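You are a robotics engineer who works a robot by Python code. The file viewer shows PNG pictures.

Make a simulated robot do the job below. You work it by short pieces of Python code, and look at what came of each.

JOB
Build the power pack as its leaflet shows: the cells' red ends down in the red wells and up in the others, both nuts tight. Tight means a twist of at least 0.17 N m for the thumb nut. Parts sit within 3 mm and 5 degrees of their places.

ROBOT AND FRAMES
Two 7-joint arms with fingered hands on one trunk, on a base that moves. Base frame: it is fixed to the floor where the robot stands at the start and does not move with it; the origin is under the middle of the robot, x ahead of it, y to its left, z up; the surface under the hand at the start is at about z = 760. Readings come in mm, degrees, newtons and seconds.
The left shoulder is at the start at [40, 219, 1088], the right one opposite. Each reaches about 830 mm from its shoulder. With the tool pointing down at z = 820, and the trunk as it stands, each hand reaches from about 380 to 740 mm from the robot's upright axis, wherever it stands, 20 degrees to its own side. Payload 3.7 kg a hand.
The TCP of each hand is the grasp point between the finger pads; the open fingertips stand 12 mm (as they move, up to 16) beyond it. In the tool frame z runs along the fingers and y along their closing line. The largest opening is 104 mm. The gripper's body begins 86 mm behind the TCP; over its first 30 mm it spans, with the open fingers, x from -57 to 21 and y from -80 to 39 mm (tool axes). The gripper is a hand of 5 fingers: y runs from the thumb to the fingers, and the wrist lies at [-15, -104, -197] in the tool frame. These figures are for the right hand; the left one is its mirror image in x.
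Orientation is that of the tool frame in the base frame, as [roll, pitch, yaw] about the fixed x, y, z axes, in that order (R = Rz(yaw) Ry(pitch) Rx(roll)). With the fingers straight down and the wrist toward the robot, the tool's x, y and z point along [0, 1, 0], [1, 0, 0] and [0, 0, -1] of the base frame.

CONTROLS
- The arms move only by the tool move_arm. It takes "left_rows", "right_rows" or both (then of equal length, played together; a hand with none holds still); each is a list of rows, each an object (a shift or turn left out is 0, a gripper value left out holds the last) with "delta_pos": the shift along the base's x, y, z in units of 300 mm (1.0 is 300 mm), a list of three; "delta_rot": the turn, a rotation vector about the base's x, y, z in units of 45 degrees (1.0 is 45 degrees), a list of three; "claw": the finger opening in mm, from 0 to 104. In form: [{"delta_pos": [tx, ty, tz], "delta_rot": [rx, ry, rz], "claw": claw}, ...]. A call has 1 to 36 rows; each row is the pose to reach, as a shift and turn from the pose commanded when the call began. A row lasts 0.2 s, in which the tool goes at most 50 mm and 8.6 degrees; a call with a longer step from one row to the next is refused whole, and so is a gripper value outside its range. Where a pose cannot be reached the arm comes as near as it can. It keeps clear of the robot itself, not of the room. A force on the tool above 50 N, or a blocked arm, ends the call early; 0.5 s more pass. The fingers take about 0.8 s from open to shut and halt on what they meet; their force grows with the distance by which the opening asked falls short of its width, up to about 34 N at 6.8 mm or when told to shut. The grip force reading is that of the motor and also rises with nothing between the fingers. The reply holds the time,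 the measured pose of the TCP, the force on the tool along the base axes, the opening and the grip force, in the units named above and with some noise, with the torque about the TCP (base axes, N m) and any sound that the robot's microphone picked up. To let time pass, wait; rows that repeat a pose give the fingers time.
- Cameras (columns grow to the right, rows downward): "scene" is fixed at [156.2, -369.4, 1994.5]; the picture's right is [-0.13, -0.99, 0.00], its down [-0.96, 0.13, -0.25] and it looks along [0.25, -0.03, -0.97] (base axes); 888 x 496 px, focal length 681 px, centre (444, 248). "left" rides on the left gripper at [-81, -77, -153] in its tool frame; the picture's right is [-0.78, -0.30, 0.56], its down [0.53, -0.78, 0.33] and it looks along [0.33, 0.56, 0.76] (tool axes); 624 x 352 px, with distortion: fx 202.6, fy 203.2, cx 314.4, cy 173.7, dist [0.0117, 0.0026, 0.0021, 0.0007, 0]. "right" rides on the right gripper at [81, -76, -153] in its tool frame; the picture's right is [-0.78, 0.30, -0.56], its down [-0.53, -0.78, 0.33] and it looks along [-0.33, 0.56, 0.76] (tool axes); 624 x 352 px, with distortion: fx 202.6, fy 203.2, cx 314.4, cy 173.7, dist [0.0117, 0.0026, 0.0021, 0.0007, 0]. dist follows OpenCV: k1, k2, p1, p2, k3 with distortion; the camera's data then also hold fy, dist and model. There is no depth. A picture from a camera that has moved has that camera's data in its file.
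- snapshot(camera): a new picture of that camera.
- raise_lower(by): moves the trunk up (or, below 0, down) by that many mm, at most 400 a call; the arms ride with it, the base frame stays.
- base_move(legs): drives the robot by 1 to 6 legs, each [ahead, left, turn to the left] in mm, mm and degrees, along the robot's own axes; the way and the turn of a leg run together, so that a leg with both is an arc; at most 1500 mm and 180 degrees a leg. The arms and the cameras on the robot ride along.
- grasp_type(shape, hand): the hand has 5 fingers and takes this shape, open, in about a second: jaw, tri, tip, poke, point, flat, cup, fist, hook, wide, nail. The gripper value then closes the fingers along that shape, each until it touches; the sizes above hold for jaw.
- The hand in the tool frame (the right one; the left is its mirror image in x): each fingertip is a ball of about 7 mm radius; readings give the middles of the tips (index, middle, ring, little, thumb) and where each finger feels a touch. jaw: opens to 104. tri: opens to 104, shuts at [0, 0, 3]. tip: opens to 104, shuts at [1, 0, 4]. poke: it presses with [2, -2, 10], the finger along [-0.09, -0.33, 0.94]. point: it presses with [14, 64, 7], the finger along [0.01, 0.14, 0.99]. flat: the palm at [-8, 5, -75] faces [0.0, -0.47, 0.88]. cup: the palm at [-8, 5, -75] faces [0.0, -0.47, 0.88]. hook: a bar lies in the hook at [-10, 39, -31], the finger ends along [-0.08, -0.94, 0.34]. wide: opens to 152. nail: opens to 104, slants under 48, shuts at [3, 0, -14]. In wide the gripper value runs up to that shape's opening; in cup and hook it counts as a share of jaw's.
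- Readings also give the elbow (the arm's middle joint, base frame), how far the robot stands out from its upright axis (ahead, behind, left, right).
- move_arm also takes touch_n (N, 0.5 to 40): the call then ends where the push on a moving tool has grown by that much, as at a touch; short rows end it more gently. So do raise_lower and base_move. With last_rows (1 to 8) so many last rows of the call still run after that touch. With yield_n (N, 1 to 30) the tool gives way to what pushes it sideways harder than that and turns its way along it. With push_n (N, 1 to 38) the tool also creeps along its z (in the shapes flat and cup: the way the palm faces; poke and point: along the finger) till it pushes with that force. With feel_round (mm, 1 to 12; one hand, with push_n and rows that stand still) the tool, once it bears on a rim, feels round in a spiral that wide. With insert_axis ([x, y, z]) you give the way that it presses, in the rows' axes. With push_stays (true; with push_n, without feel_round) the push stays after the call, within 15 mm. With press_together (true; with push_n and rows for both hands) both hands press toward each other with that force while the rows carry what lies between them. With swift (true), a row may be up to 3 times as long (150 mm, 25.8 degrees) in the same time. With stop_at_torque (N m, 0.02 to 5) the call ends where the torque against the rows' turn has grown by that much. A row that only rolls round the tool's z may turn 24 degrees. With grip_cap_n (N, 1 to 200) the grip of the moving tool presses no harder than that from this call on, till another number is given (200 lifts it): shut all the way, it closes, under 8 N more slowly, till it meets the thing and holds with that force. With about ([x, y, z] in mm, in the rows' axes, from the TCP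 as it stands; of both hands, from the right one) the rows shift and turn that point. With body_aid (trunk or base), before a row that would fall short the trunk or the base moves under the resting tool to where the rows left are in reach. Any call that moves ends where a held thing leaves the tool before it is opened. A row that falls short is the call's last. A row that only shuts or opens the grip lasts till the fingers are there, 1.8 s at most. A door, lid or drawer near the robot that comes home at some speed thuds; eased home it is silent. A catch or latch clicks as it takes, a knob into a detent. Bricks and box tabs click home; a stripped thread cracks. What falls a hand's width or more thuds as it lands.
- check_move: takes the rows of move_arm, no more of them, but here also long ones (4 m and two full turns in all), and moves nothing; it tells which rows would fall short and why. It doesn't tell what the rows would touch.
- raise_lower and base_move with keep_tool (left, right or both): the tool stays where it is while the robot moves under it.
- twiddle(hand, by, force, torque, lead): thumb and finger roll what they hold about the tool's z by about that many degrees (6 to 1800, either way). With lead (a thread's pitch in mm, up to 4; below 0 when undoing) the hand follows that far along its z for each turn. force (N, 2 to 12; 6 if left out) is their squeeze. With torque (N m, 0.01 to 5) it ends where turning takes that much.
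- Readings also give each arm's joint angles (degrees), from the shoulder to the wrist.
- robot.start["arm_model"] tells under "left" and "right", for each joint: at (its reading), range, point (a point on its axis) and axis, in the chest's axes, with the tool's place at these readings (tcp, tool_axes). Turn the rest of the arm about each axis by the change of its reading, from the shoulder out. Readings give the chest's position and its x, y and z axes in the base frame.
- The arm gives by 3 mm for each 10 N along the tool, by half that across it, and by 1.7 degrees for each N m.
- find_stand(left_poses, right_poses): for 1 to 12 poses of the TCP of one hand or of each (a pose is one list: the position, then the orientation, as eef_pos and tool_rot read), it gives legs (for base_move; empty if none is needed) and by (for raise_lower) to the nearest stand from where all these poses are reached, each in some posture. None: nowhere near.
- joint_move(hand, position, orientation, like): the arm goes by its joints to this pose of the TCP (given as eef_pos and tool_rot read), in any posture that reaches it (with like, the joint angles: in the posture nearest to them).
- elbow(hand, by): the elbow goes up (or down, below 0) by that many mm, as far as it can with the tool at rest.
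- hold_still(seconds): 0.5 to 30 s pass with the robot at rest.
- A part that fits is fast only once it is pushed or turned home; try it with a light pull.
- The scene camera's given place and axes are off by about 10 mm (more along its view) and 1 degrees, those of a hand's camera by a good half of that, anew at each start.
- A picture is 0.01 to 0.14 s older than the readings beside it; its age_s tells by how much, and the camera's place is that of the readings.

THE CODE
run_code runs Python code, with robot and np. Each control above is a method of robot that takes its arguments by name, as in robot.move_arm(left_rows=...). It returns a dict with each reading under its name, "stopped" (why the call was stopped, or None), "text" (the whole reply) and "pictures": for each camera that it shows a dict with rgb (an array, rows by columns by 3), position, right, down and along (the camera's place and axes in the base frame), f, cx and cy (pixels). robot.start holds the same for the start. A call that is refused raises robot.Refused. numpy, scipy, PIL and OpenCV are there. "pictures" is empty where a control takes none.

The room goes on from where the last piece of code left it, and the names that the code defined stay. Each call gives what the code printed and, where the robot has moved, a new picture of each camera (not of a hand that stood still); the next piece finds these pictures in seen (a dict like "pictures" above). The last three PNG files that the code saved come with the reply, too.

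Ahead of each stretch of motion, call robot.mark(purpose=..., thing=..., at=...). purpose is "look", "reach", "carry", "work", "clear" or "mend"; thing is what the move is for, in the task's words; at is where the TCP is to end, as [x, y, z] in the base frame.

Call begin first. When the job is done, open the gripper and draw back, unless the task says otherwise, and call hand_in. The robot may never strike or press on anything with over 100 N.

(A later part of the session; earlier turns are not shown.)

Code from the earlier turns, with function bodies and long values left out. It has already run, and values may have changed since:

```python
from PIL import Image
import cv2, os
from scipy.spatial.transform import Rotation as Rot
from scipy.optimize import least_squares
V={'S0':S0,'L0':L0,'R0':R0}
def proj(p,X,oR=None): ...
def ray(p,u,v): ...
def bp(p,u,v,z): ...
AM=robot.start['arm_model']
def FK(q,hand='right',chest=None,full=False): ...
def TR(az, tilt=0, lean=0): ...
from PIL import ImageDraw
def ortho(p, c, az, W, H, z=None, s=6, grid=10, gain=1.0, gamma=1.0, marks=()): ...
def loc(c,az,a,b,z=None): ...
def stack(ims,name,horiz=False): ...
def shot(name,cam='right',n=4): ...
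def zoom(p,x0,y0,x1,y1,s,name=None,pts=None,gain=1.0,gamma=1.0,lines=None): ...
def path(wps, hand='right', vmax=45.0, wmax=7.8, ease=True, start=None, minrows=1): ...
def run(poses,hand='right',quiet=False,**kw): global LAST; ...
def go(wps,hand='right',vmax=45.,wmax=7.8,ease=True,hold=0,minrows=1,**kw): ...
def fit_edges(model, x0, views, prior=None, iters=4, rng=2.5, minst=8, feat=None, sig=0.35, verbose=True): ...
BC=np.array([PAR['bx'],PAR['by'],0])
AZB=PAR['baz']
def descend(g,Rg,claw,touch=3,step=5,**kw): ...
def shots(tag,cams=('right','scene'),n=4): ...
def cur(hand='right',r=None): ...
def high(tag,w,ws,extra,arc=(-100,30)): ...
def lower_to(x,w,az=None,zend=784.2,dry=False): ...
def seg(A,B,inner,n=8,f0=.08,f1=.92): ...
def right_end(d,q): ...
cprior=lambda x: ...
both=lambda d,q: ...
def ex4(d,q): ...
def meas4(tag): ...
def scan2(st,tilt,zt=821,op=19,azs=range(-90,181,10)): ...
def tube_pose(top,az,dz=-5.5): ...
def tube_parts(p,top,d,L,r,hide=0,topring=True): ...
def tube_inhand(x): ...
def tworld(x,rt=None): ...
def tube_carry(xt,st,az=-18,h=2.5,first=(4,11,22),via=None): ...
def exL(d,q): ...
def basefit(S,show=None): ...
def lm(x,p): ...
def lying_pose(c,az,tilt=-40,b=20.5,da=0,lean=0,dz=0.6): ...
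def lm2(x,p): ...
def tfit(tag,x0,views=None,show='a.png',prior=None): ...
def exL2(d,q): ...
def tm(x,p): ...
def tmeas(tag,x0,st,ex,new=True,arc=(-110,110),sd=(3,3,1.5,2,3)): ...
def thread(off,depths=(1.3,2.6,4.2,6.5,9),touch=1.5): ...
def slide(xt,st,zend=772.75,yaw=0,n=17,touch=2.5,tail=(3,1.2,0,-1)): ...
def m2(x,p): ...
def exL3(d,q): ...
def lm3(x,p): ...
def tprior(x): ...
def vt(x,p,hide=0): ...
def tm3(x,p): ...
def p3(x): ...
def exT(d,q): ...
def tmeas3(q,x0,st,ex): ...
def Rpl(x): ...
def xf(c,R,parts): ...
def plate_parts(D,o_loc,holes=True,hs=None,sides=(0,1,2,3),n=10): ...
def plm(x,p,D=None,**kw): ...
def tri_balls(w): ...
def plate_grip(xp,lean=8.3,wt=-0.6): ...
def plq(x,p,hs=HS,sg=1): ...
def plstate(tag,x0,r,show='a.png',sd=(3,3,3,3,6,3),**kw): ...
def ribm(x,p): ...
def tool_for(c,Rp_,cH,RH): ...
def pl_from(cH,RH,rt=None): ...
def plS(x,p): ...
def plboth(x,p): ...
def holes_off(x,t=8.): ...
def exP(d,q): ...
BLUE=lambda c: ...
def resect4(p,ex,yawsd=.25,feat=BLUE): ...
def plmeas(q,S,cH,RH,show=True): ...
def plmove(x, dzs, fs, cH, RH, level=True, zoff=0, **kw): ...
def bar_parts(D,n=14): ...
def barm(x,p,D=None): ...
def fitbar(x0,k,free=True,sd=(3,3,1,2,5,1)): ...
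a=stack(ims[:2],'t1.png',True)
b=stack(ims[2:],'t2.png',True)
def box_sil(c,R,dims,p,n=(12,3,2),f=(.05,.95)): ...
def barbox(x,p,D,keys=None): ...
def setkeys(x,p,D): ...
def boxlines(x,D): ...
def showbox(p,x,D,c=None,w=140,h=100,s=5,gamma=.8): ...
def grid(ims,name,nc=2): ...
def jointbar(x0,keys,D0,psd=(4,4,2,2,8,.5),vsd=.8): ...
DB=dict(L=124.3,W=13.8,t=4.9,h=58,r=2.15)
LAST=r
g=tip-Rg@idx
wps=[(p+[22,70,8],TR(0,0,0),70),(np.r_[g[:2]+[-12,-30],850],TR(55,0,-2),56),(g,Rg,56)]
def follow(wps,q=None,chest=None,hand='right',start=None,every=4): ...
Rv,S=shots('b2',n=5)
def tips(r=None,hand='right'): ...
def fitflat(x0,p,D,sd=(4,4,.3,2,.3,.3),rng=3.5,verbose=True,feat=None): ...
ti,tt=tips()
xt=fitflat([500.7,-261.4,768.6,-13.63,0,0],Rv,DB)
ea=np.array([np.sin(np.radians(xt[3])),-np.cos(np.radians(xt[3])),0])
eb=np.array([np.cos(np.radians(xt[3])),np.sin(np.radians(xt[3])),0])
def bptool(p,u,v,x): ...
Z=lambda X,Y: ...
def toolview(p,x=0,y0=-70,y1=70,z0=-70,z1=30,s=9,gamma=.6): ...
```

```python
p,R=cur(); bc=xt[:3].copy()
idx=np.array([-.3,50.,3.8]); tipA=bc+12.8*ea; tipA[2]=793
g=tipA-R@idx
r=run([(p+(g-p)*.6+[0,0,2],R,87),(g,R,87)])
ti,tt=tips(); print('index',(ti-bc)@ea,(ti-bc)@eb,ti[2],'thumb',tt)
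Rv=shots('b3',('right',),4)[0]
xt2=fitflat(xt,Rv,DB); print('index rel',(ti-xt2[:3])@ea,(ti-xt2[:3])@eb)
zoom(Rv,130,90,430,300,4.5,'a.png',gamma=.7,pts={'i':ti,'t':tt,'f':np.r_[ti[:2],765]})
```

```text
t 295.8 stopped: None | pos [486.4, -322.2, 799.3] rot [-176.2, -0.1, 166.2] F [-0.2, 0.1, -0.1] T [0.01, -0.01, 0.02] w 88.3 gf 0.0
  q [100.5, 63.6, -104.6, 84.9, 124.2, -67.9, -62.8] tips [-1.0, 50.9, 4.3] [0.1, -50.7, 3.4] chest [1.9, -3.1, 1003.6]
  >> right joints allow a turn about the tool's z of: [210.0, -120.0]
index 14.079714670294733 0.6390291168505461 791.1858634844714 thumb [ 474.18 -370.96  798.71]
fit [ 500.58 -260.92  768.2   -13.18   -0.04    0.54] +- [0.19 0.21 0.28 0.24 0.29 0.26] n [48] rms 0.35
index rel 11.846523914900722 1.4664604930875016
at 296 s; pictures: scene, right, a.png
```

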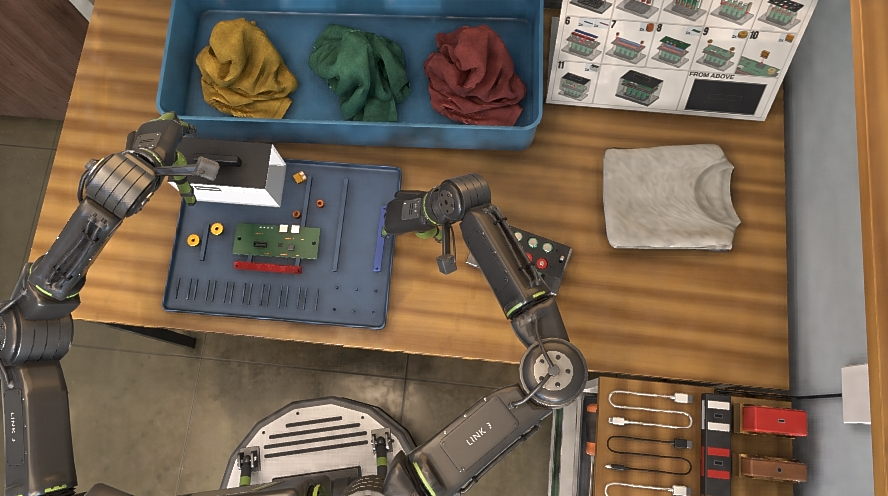

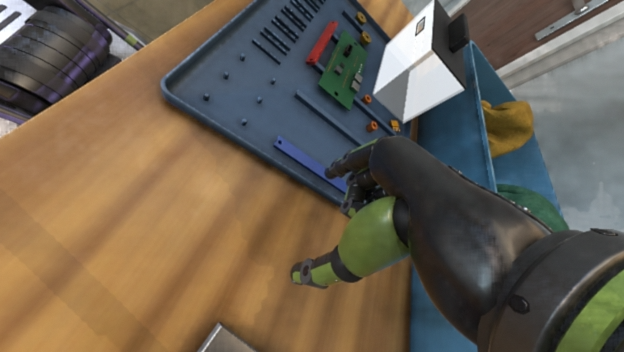

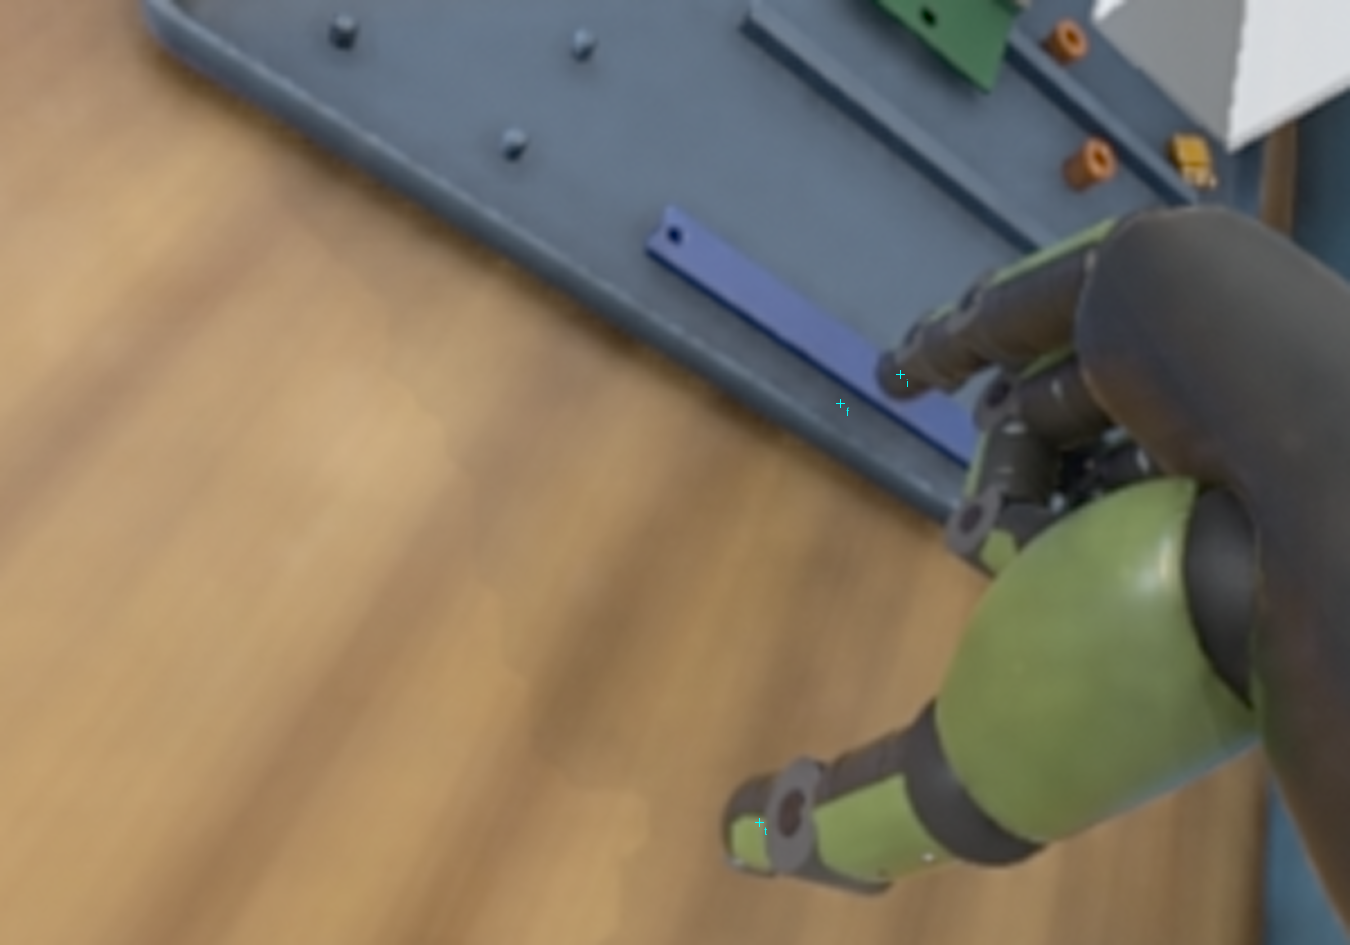

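```python
p,R=cur(); g=p+[0,0,772.6-ti[2]]+.6*ea-1.0*eb
robot.mark(purpose='work',thing='blue bus bar',at=list(map(float,(g-28*ea).round())))
r=descend(g,R,None,touch=2.5,step=5)
ti,tt=tips(); print(ti)
if r['stopped'] is None:
    p,R=cur(); r=run([(p-d*ea,R,None) for d in (4,9,14,19,24,28)],touch_n=5)
ti,tt=tips(); print(ti)
Rv,S=shots('b4',n=4)
zoom(Rv,130,90,430,300,4.5,'a.png',gamma=.7,pts={'i':ti,'t':tt,'f':np.r_[ti[:2],765]})
```

```text
t 297.1 stopped: None | pos [484.9, -319.7, 783.2] rot [-176.3, 0.0, 166.2] F [-0.5, 0.7, 1.8] T [0.06, -0.03, 0.0] w 88.5 gf 0.1
  q [98.3, 63.8, -104.6, 85.0, 123.9, -66.0, -63.9] tips [-1.0, 50.9, 4.3] [-0.1, -52.1, 3.4] chest [1.7, -3.1, 1003.6]
  >> right_touch: [[3.5, 56.9, 9.7], -, -, -, -]
  >> right joints allow a turn about the tool's z of: [210.0, -120.0]
[ 498.38 -271.58  774.58]
t 298.8 stopped: None | pos [491.7, -293.7, 781.2] rot [-176.4, 0.1, 166.2] F [1.4, -0.5, 2.8] T [0.14, -0.06, -0.05] w 85.2 gf 0.1
  q [97.6, 61.1, -104.0, 86.3, 122.9, -63.8, -60.2] tips [-0.2, 50.2, 3.5] [-0.1, -52.1, 3.4] chest [1.8, -2.9, 1003.6]
  >> right_touch: [[3.3, 55.9, 9.7], -, -, -, -]
  >> right joints allow a turn about the tool's z of: [210.0, -120.0]
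[ 503.62 -245.4   774.93]
at 299 s; pictures: scene, right, a.png
```

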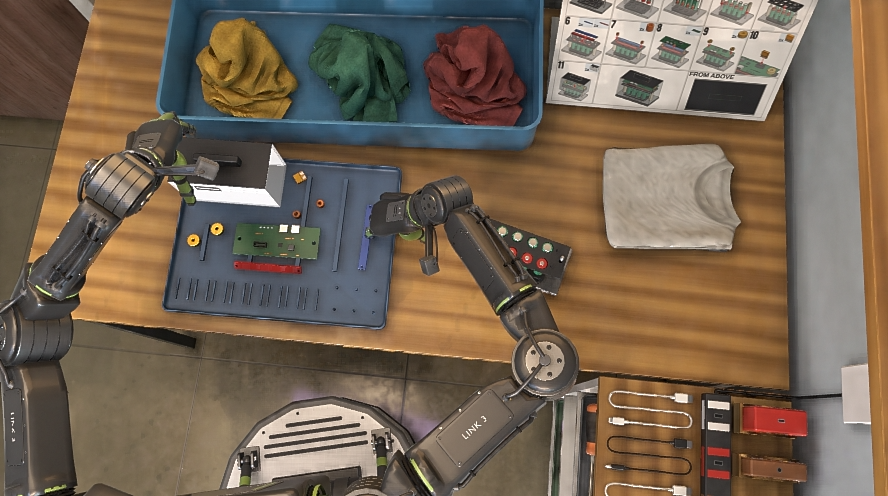

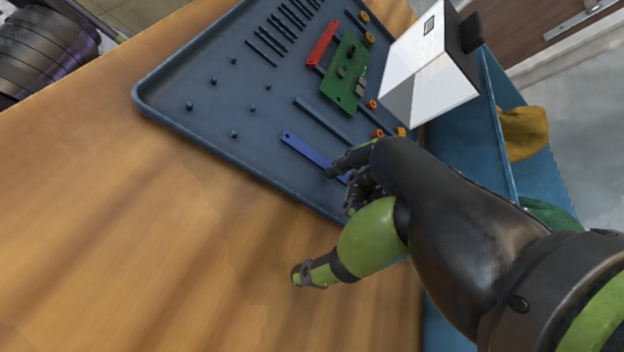

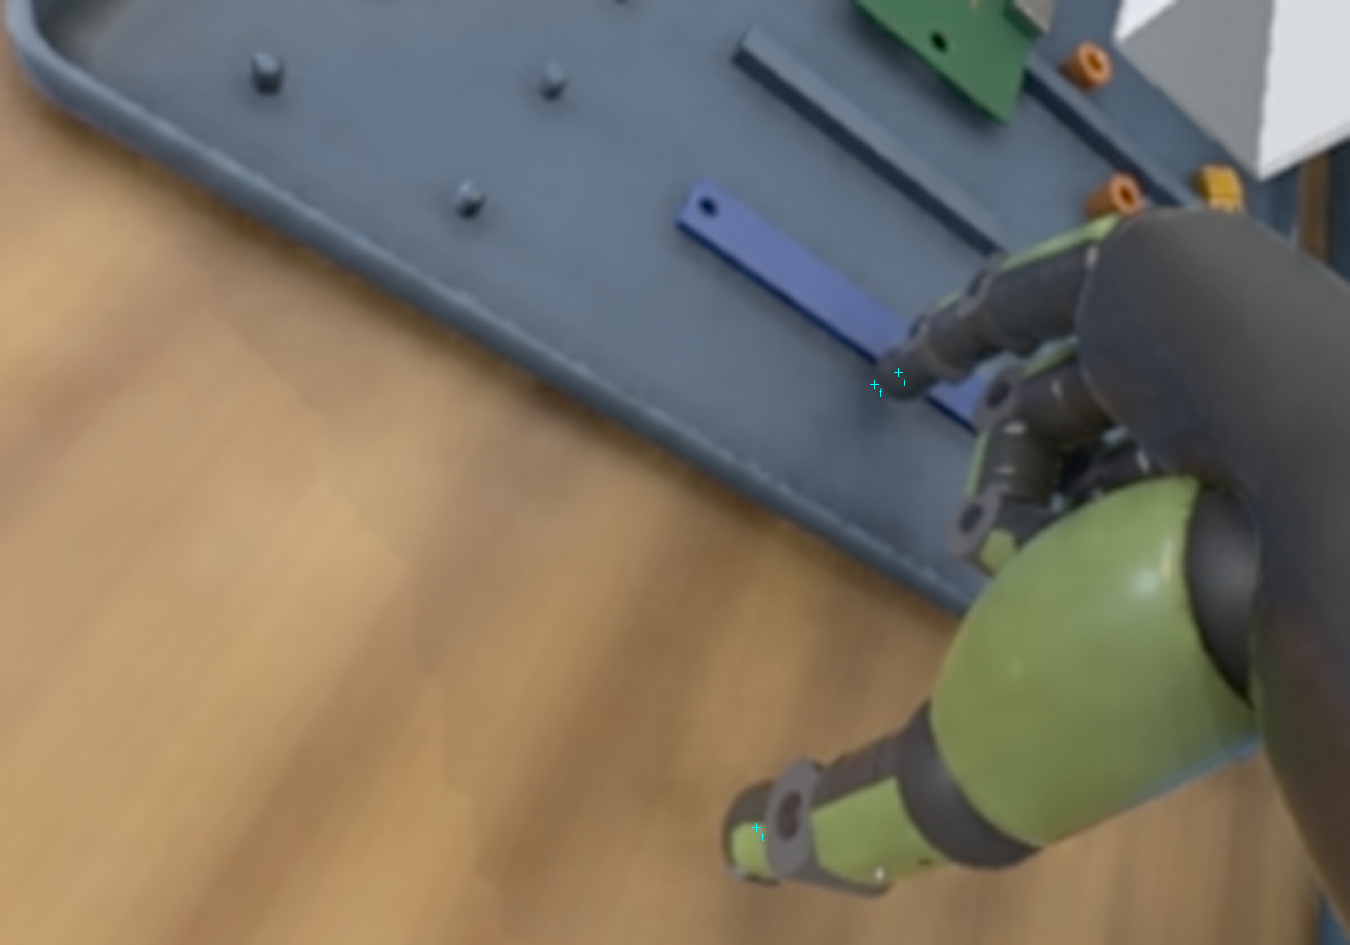

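```python
x0=np.r_[xt2[:3]-25.5*ea,xt2[3],0,0]
xa=fitflat(x0,Rv,DB,rng=4); xs=fitflat(x0,S,DB,rng=3)
bc=xa[:3].copy(); az=(xa[3]+xs[3])/2
ea=np.array([np.sin(np.radians(az)),-np.cos(np.radians(az)),0]); eb=np.array([np.cos(np.radians(az)),np.sin(np.radians(az)),0])
p,R=cur(); Rg=TR(az+90); g=np.r_[bc[:2],772]
robot.mark(purpose='reach',thing='blue bus bar',at=list(map(float,np.r_[g[:2],760].round())))
ps=[(p+[0,0,7],R,60),(p+[0,0,14]+(g-p)*[.2,.2,0],R,36)]
ps+=[(np.r_[p[:2]+(g-p)[:2]*f,z],Rg,24) for f,z in ((.5,795),(.8,791),(.96,783),(1,776),(1,772))]
r=run(ps); ti,tt=tips(); print(ti,tt,r['right_fingertips'])
Rv,S=shots('b5',n=5); xa=fitflat(np.r_[bc,az,0,0],Rv,DB)
zoom(Rv,200,120,420,280,6,'a.png',gamma=.7,pts={'i':ti,'t':tt,'c':xa[:3]}); toolview(Rv).save('b.png')
```

```text
fit [ 507.04 -233.96  768.16  -14.04    0.02    0.13] +- [0.2  0.23 0.28 0.27 0.29 0.26] n [39] rms 0.35
fit [ 508.1  -234.4   768.21  -14.06   -0.03   -0.07] +- [0.24 0.16 0.3  0.2  0.3  0.28] n [50] rms 0.38
t 300.7 stopped: None | pos [506.0, -234.1, 772.9] rot [-179.8, 0.1, 165.9] F [-0.9, 0.0, -0.5] T [0.0, -0.01, 0.04] w 24.4 gf 0.1
  q [96.5, 55.3, -105.5, 87.3, 124.5, -55.9, -56.5] tips [2.2, 17.6, -13.8] [1.6, -20.1, -15.0] chest [2.0, -2.9, 1003.4]
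  >> right joints allow a turn about the tool's z of: [220.0, -130.0]
[ 508.42 -216.04  785.94] [ 499.8  -252.74  787.28] [[2.2, 17.6, -13.8], [-7.3, -2.9, -48.2], [-24.1, -7.3, -56.1], [-36.0, -7.2, -61.9], [1.6, -20.1, -15.0]]
fit [ 506.85 -233.24  768.17  -13.82   -0.01   -0.02] +- [0.16 0.15 0.3  0.19 0.29 0.3 ] n [35] rms 0.16
at 301 s; pictures: scene, right, a.png, b.png
```

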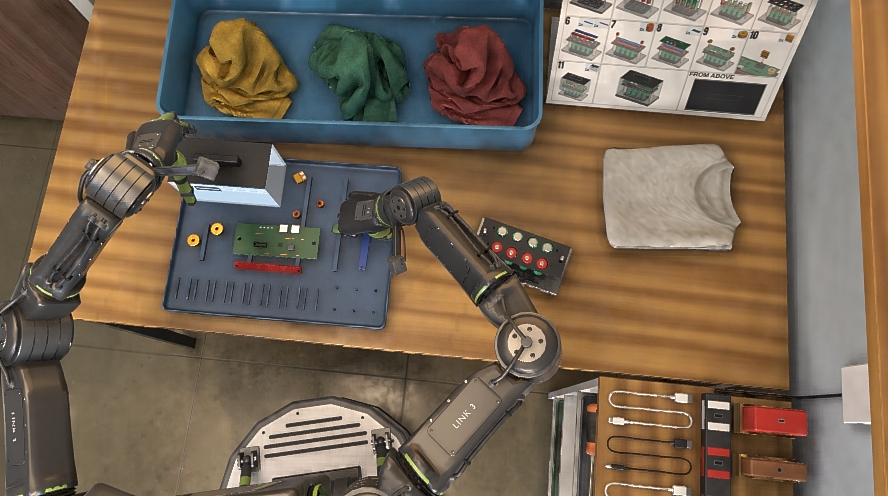

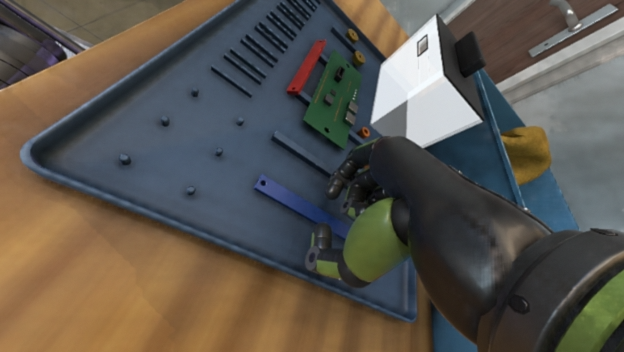

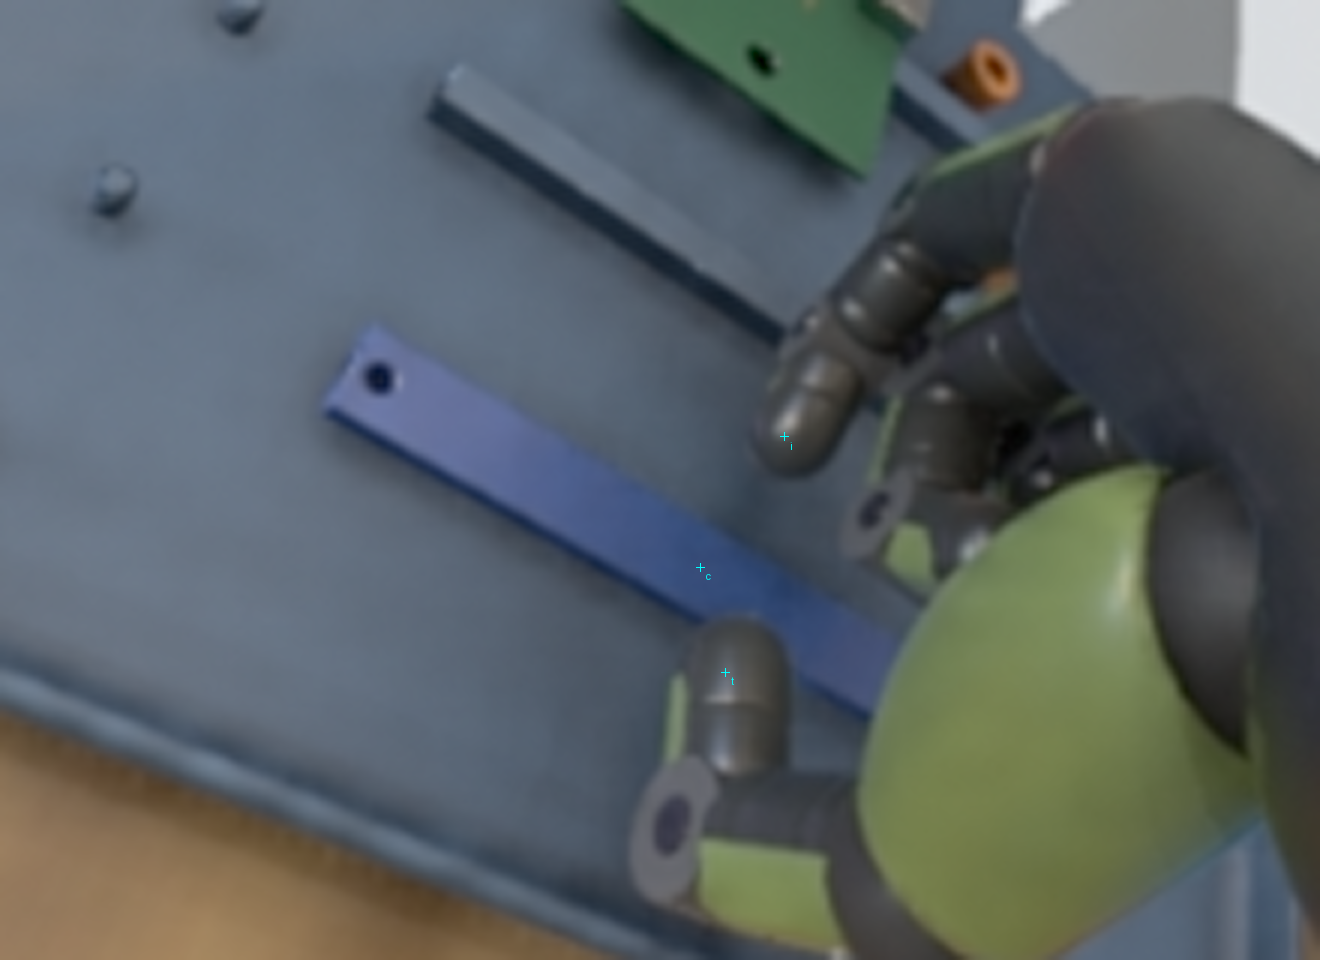

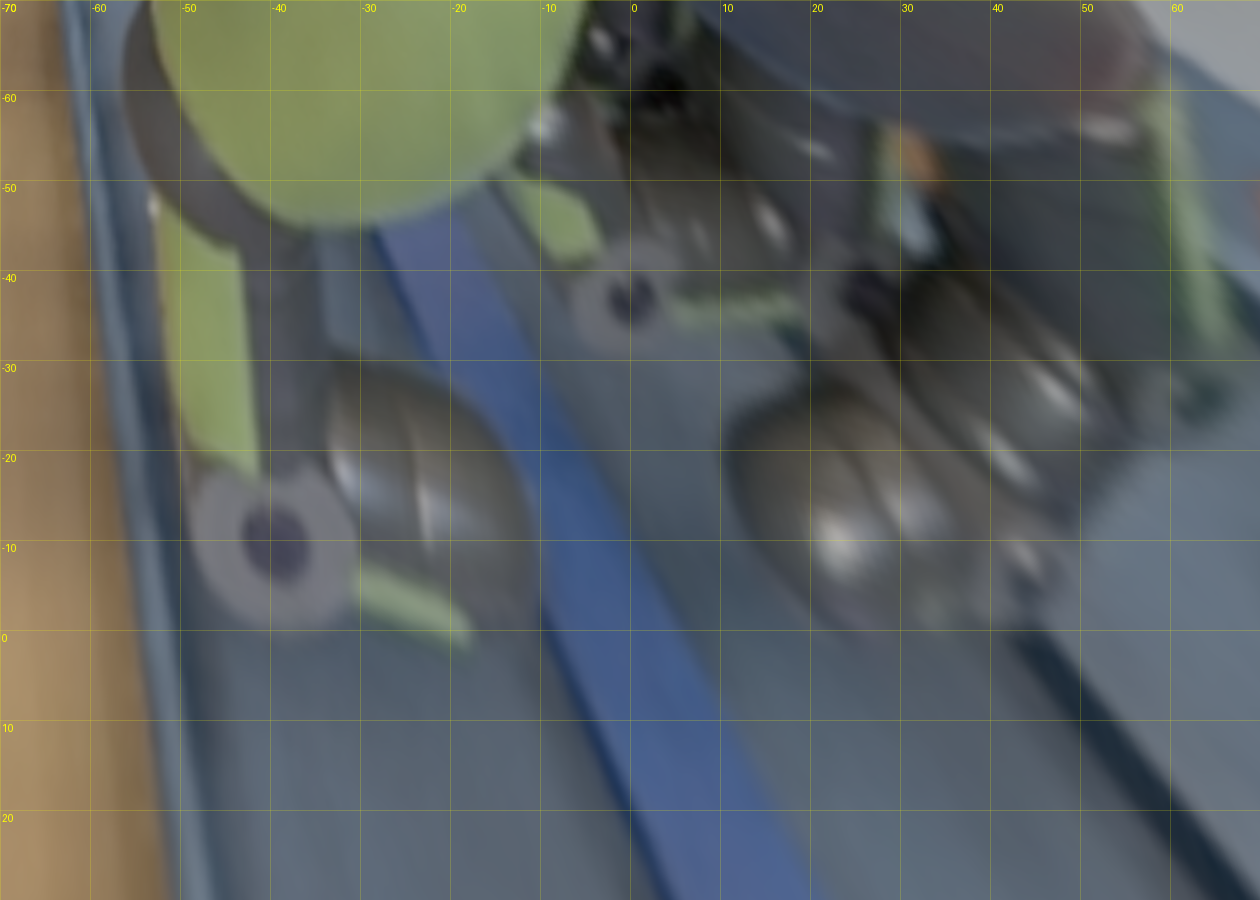

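```python
Z=lambda X,Y:(200+(X+.5)/6-.5,120+(Y+.5)/6-.5)
for n,(X,Y,x) in dict(thIP=(673,825,9.6),thIPlow=(632,840,9.6),thIPout=(665,900,9.6),thIPout2=(720,925,3),thnail=(678,678,4),idxDIP=(800,330,9),idxPIP=(905,200,9)).items(): print(n,bptool(Rv,*Z(X,Y),x).round(1))
t,R=Rv['rt']
for n,(X,Y,z) in dict(rimin=(300,795,784),rimin2=(600,922,784),rimout=(300,830,784),ribtop=(600,208,772),ribbot=(600,230,765),bar=(520,515,768.3),barbot=(520,530,765)).items(): print(n,((bp(Rv,*Z(X,Y),z)-t)@R).round(1))
print('bar in tool',((xa[:3]-t)@R).round(1))
ortho(Rv,xa[:3],xa[3],130,130,z=784,s=7,gamma=.8).save('a.png')
```

```text
thIP [  9.6 -43.5 -26. ]
thIPlow [  9.6 -45.  -18. ]
thIPout [  9.6 -51.6 -28.7]
thIPout2 [  3.  -51.8 -30.3]
thnail [  4.  -21.   -7.2]
idxDIP [  9.   30.7 -20.8]
idxPIP [  9.   47.2 -39.4]
rimin [ 46.8 -54.1 -11.7]
rimin2 [  7.  -53.4 -11.6]
rimout [ 45.2 -57.2 -11.6]
ribtop [39.3 44.5 -0. ]
ribbot [35.6 46.2  7. ]
bar [30.4 -6.9  3.9]
barbot [28.3 -7.4  7.2]
bar in tool [-0.4  0.6  4. ]
at 301 s; pictures: a.png
```

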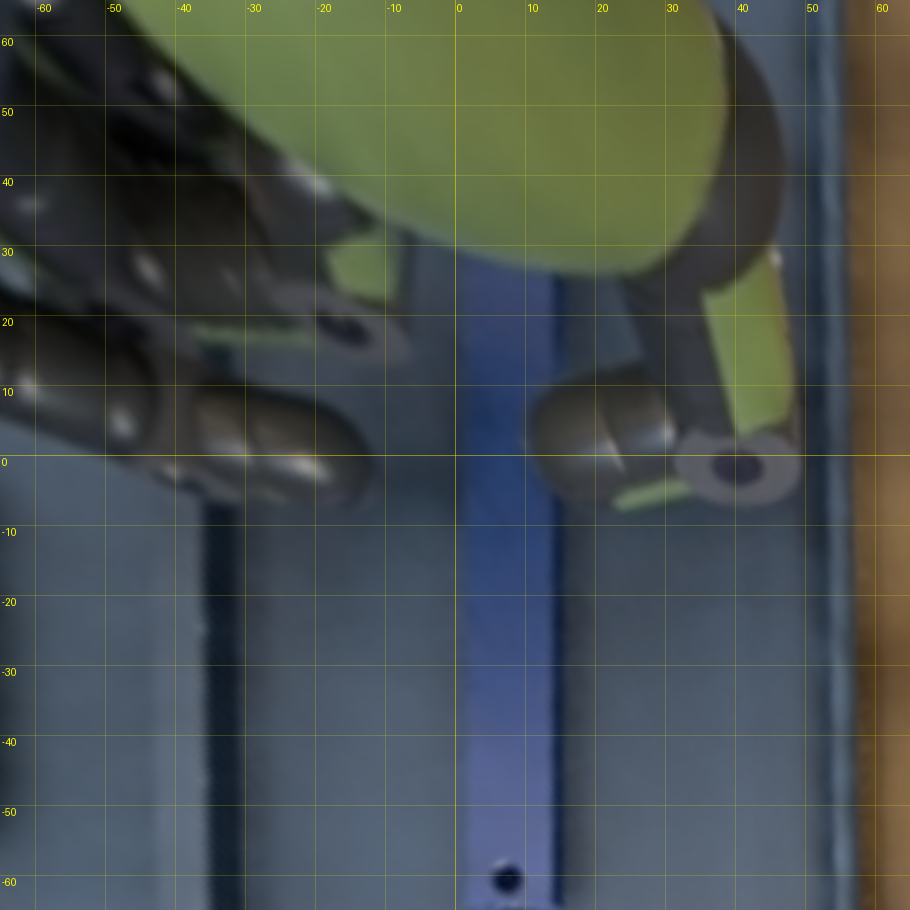

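```python
p,R=cur(); Rg=TR(xa[3]+90); g=np.r_[xa[:2],762.]-Rg@np.array([2.6,-1.5,0])
r=descend(g,Rg,None,touch=2,step=4)
p,R=cur(); r=run([(p,R,None)]*3,push_n=3); print(r['right_fingertips'])
p,R=cur(); r=run([(p,R,0)],push_n=3,grip_cap_n=5); print(r['right_fingertips'])
Rv=shots('b6',('right',),5)[0]; ti,tt=tips(); xa2=fitflat(xa,Rv,DB,sd=(4,4,1,2,2,1))
zoom(Rv,200,120,420,280,6,'a.png',gamma=.7,pts={'i':ti,'t':tt,'c':xa2[:3]}); t,R=Rv['rt']; print((xa2[:3]-t)@R)
```

```text
t 301.6 stopped: None | pos [509.5, -232.5, 761.1] rot [-179.8, 0.0, 166.3] F [0.2, -0.4, -0.1] T [0.02, -0.02, -0.02] w 24.4 gf 0.0
  q [94.8, 54.3, -105.1, 85.7, 124.8, -55.6, -58.1] tips [3.0, 18.7, -14.6] [1.6, -20.1, -15.0] chest [2.1, -2.8, 1003.3]
  >> right joints allow a turn about the tool's z of: [210.0, -130.0]
t 302.7 stopped: None | pos [511.1, -233.8, 757.3] rot [-179.9, 0.0, 166.3] F [-0.4, -0.4, 0.6] T [0.0, 0.0, 0.01] w 24.4 gf 0.0
  q [94.3, 54.3, -105.1, 85.6, 124.7, -55.3, -58.4] tips [3.0, 18.7, -14.6] [1.6, -20.1, -15.0] chest [2.1, -2.9, 1003.3]
  >> left_mean force: [-0.15, 0.0, -0.1]
  >> right_mean force: [-0.19, 0.06, 0.28]
  >> right joints allow a turn about the tool's z of: [210.0, -130.0]
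[[3.0, 18.7, -14.6], [-9.1, -3.5, -47.6], [-24.5, -7.1, -55.2], [-35.7, -8.3, -60.6], [1.6, -20.1, -15.0]]
t 304.6 stopped: None | pos [511.2, -233.4, 757.5] rot [-179.9, 0.1, 166.3] F [-1.0, -0.6, 3.0] T [0.03, 0.0, 0.01] w 10.1 gf 5.3
  q [94.2, 54.2, -104.9, 85.5, 124.7, -55.3, -58.4] tips [3.4, 11.2, -14.2] [3.2, -14.4, -15.4] chest [1.7, -2.8, 1003.3]
  >> right_touch: [[-0.1, 6.2, -9.3], -, -, -, [1.4, -8.2, -8.4]]
  >> right joints allow a turn about the tool's z of: [210.0, -130.0]
[[3.4, 11.2, -14.2], [-8.5, -4.4, -54.4], [-24.9, -7.1, -63.1], [-35.3, -7.5, -68.3], [3.2, -14.4, -15.4]]
fit [ 507.51 -233.63  768.14  -13.94   -0.93   -0.25] +- [0.31 0.46 0.93 0.5  1.16 0.9 ] n [32] rms 0.2
[  3.49  -1.4  -11.42]
at 305 s; pictures: scene, right, a.png
```

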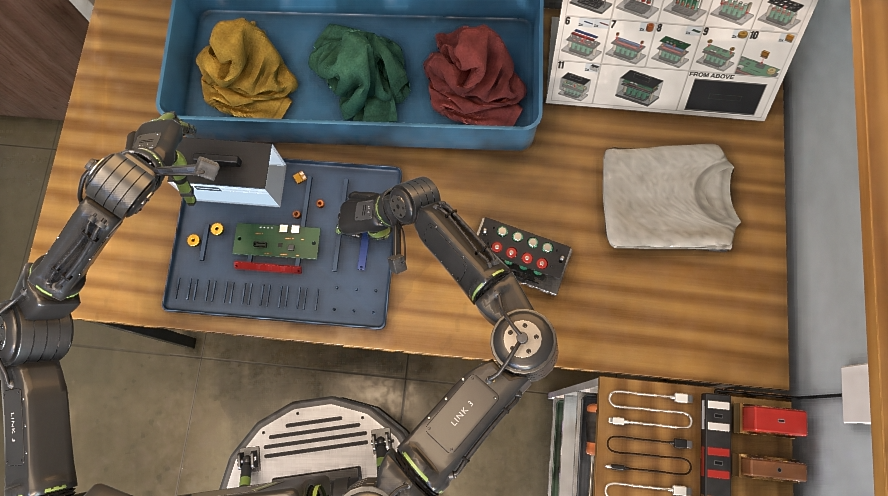

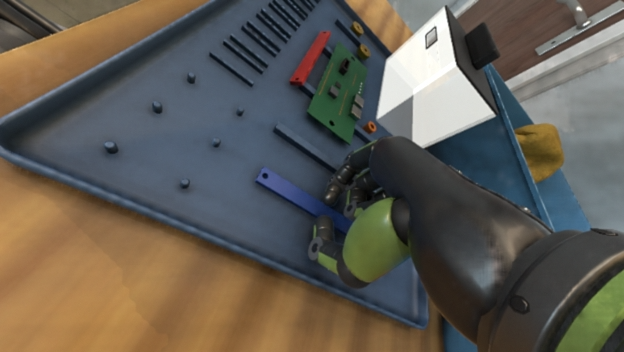

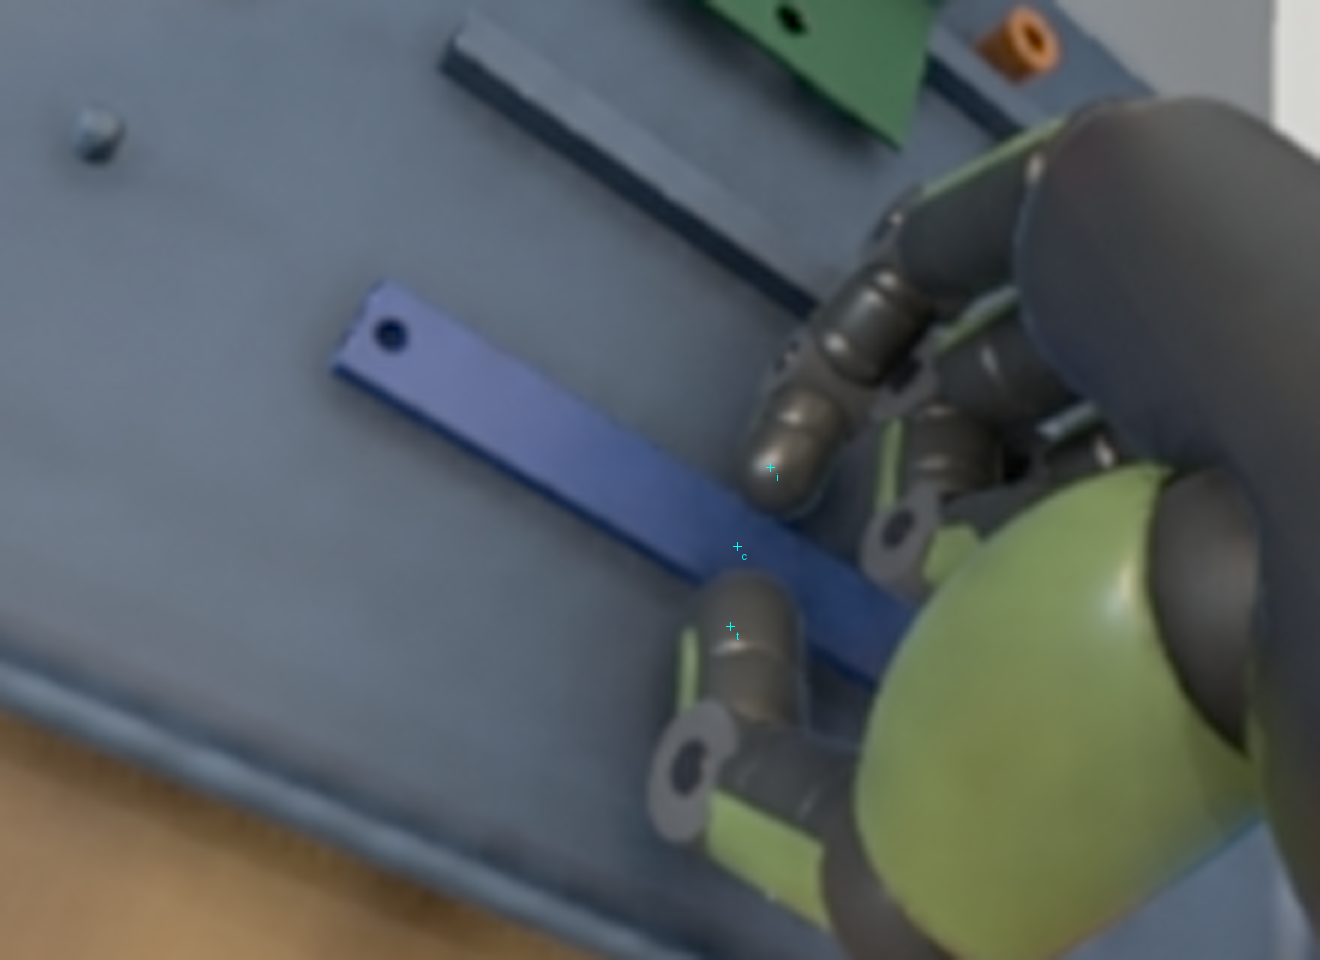

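```python
p,R=cur(); tgtB=loc(BC,AZB,0,15,845)
robot.mark(purpose='carry',thing='blue bus bar',at=list(map(float,(tgtB-[0,0,14]).round())))
r=run([(p+[0,0,h],R,0) for h in (4,11,18)]); print(r['right_fingertips'])
Rv,S=shots('b7',n=6); ti,tt=tips(); t,R=Rv['rt']
x0=np.r_[t+R@[3.3,-1.4,-11.4],xa2[3],0,0]
xa3=fitflat(x0,Rv,DB,sd=(2,2,2,3,8,5),rng=4)
zoom(Rv,200,120,420,280,6,'a.png',gamma=.7,pts={'i':ti,'t':tt,'c':xa3[:3]},lines=boxlines(np.r_[xa3[:2],xa3[2]-1.5,xa3[3:]],dict(DB,t=3))); print((xa3[:3]-t)@R)
```

```text
t 305.5 stopped: None | pos [510.3, -231.7, 773.6] rot [-179.8, 0.1, 166.3] F [0.6, 0.2, -0.1] T [0.01, 0.02, -0.02] w 9.4 gf 5.1
  q [95.8, 54.6, -104.2, 86.3, 124.3, -56.9, -56.8] tips [3.4, 11.2, -14.2] [3.2, -14.4, -15.4] chest [2.0, -2.8, 1003.3]
  >> right_touch: [[-0.8, 6.0, -8.1], -, -, -, [-1.7, -9.6, -7.6]]
  >> right joints allow a turn about the tool's z of: [210.0, -130.0]
[[3.4, 11.2, -14.2], [-9.1, -2.6, -57.5], [-24.8, -6.2, -64.1], [-36.6, -6.1, -68.6], [3.2, -14.4, -15.4]]
fit [ 506.32 -234.64  783.81  -12.76   -2.11   -9.89] +- [0.46 0.74 1.72 1.22 2.05 2.47] n [30] rms 0.23
[  3.64  -2.94 -10.51]
at 306 s; pictures: scene, right, a.png
```

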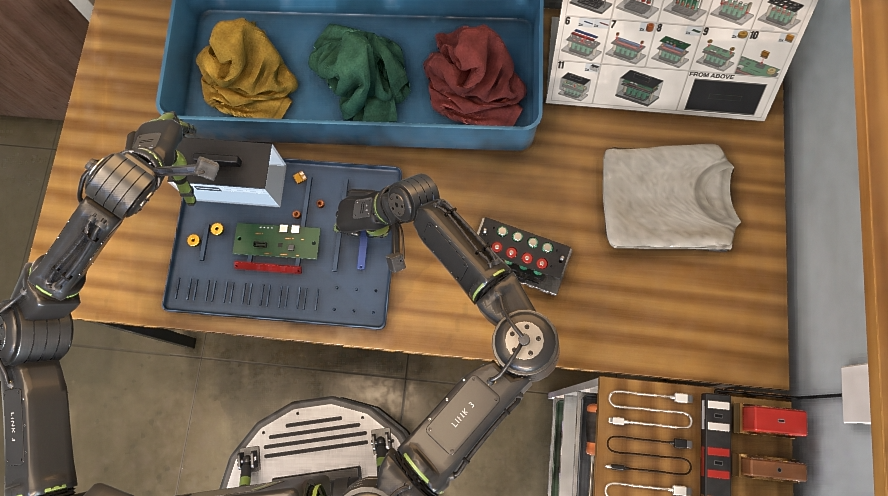

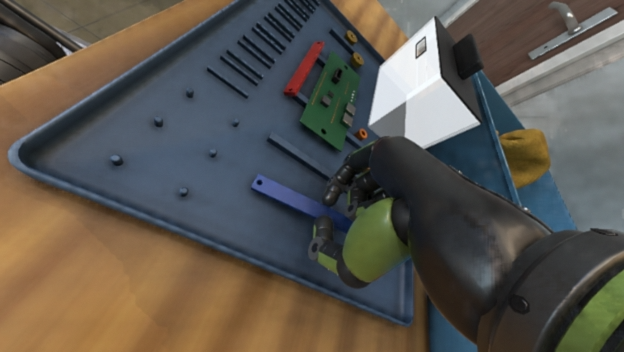

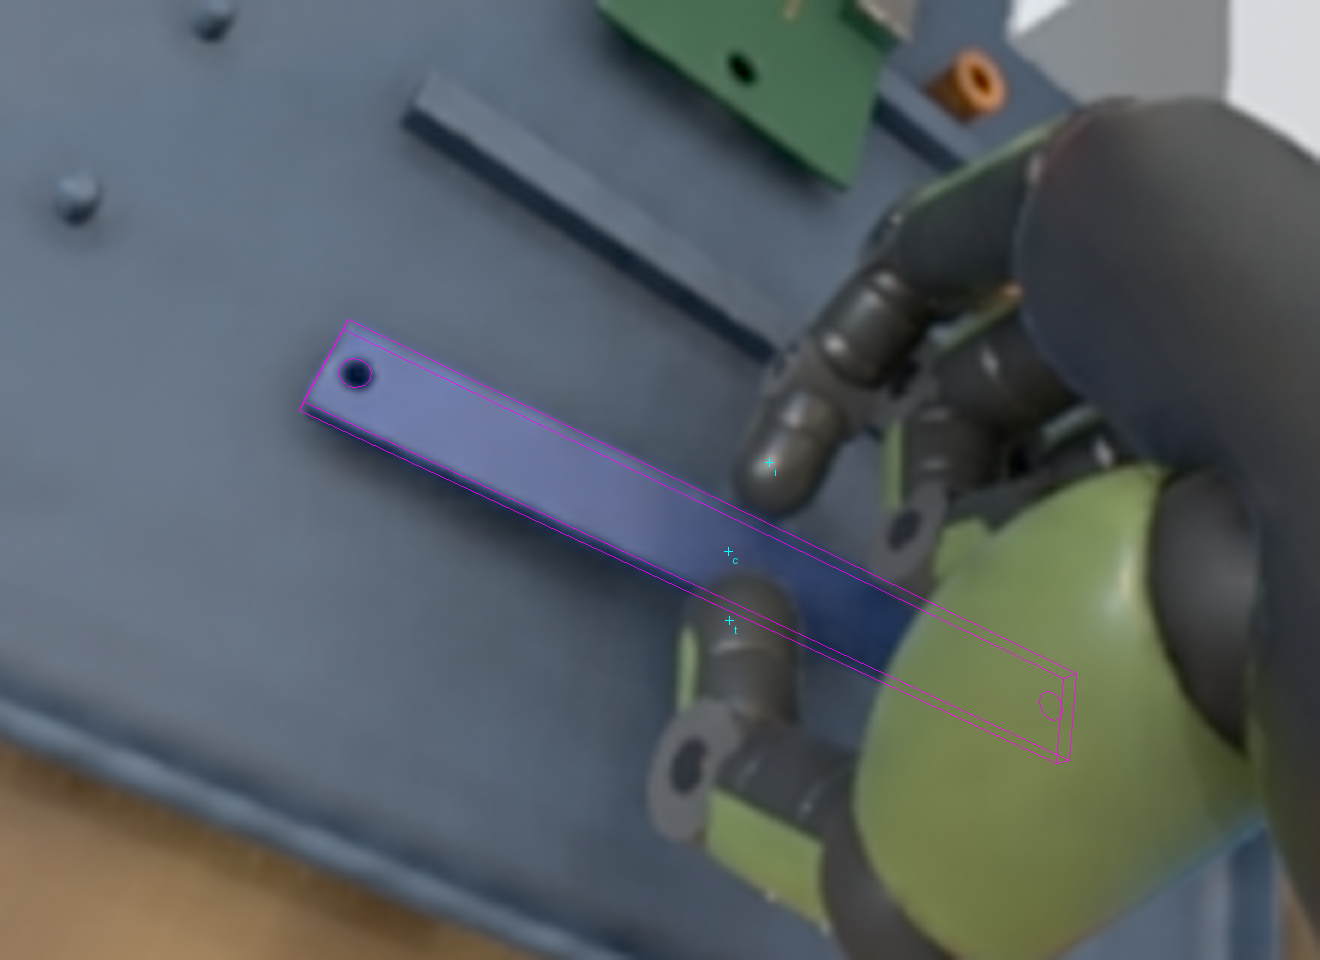

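```python
Z=lambda X,Y:(200+(X+.5)/6-.5,120+(Y+.5)/6-.5)
print('before',bp(V['Rb6'],*Z(391,335),768.3))
for z in (768.8,771,774): print(z,bp(Rv,*Z(357,374),z))
R2=shot('Rb7b','right',6); R2['rt']=cur()
print(fitflat(xa3,R2,DB,sd=(2,2,2,3,8,5),rng=3))
a=zoom(V['Sb6'],345,225,395,285,12,gamma=.8); b=zoom(S,345,225,395,285,12,gamma=.8); stack([a,b],'a.png',True)
r=robot.snapshot(camera='right'); print(r['text'][:600])
```

```text
before [ 451.19 -219.77  768.3 ]
768.8 [ 451.98 -219.77  768.8 ]
771 [ 451.39 -220.71  771.  ]
774 [ 450.59 -221.99  774.  ]
fit [ 506.14 -234.82  783.95  -14.17   -0.68  -12.44] +- [0.51 0.74 1.72 1.18 2.12 2.36] n [31] rms 0.2
[ 506.14 -234.82  783.95  -14.17   -0.68  -12.44]
Traceback (most recent call last):
  File "code198", line 6, in <module>
    a=zoom(V['Sb6'],345,225,395,285,12,gamma=.8); b=zoom(S,345,225,395,285,12,gamma=.8); stack([a,b],'a.png',True)
           ~^^^^^^^
KeyError: 'Sb6'
at 306 s; pictures: none, as the robot has not moved
```

```python
p,R=cur(); robot.mark(purpose='mend',thing='blue bus bar',at=list(map(float,(p+R@[4,0,16]).round())))
r=descend(p+[0,0,-15.5],R,0,touch=1.5,step=5)
p,R=cur(); r=run([(p,R,20)])
Rv=shots('b8',('right',),6)[0]; xa=fitflat(np.r_[xa2[:2],768.3,xa2[3],0,0],Rv,DB); t,R=Rv['rt']; print((xa[:3]-t)@R, r['right_fingertips'])
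```

```text
t 307.1 stopped: stopped in row 4 (right hand): the force on the tool changed by as much as was asked; the commanded pose now lies on the row's line, as far along as the tool got | pos [511.4, -232.1, 761.0] rot [-179.8, 0.0, 166.3] F [0.1, 0.5, 1.6] T [-0.01, 0.0, 0.01] w 7.6 gf 4.7
  q [93.9, 54.4, -103.9, 85.6, 124.0, -55.9, -57.9] tips [3.7, 9.7, -14.1] [3.2, -14.4, -15.4] chest [1.9, -2.8, 1003.3]
  >> right_touch: [[-0.1, 5.0, -7.5], -, -, -, [-0.2, -9.2, -6.5]]
  >> right joints allow a turn about the tool's z of: [210.0, -130.0]
  >> stopped in row 4 (right hand): the force on the tool changed by as much as was asked; the commanded pose now lies on the row's line, as far along as the tool got
t 308.4 stopped: None | pos [511.4, -232.0, 760.5] rot [-179.8, 0.0, 166.3] F [-0.5, 0.3, 0.1] T [-0.01, 0.01, 0.0] w 19.9 gf 0.0
  q [93.8, 54.4, -103.9, 85.7, 124.0, -55.9, -57.9] tips [2.8, 18.4, -13.0] [2.9, -18.3, -15.2] chest [2.1, -2.8, 1003.3]
  >> left_mean force: [0.13, -0.02, -0.06]
  >> right_mean force: [-0.24, 0.0, 0.14]
  >> right joints allow a turn about the tool's z of: [210.0, -130.0]
fit [ 508.34 -232.96  768.29  -11.66   -0.02   -0.03] +- [0.15 0.16 0.29 0.19 0.29 0.3 ] n [33] rms 0.19
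[ 3.15 -1.45 -7.8 ] [[2.8, 18.4, -13.0], [-9.0, -3.8, -47.6], [-25.2, -7.7, -57.5], [-36.9, -6.8, -63.6], [2.9, -18.3, -15.2]]
at 308 s; pictures: scene, right
```

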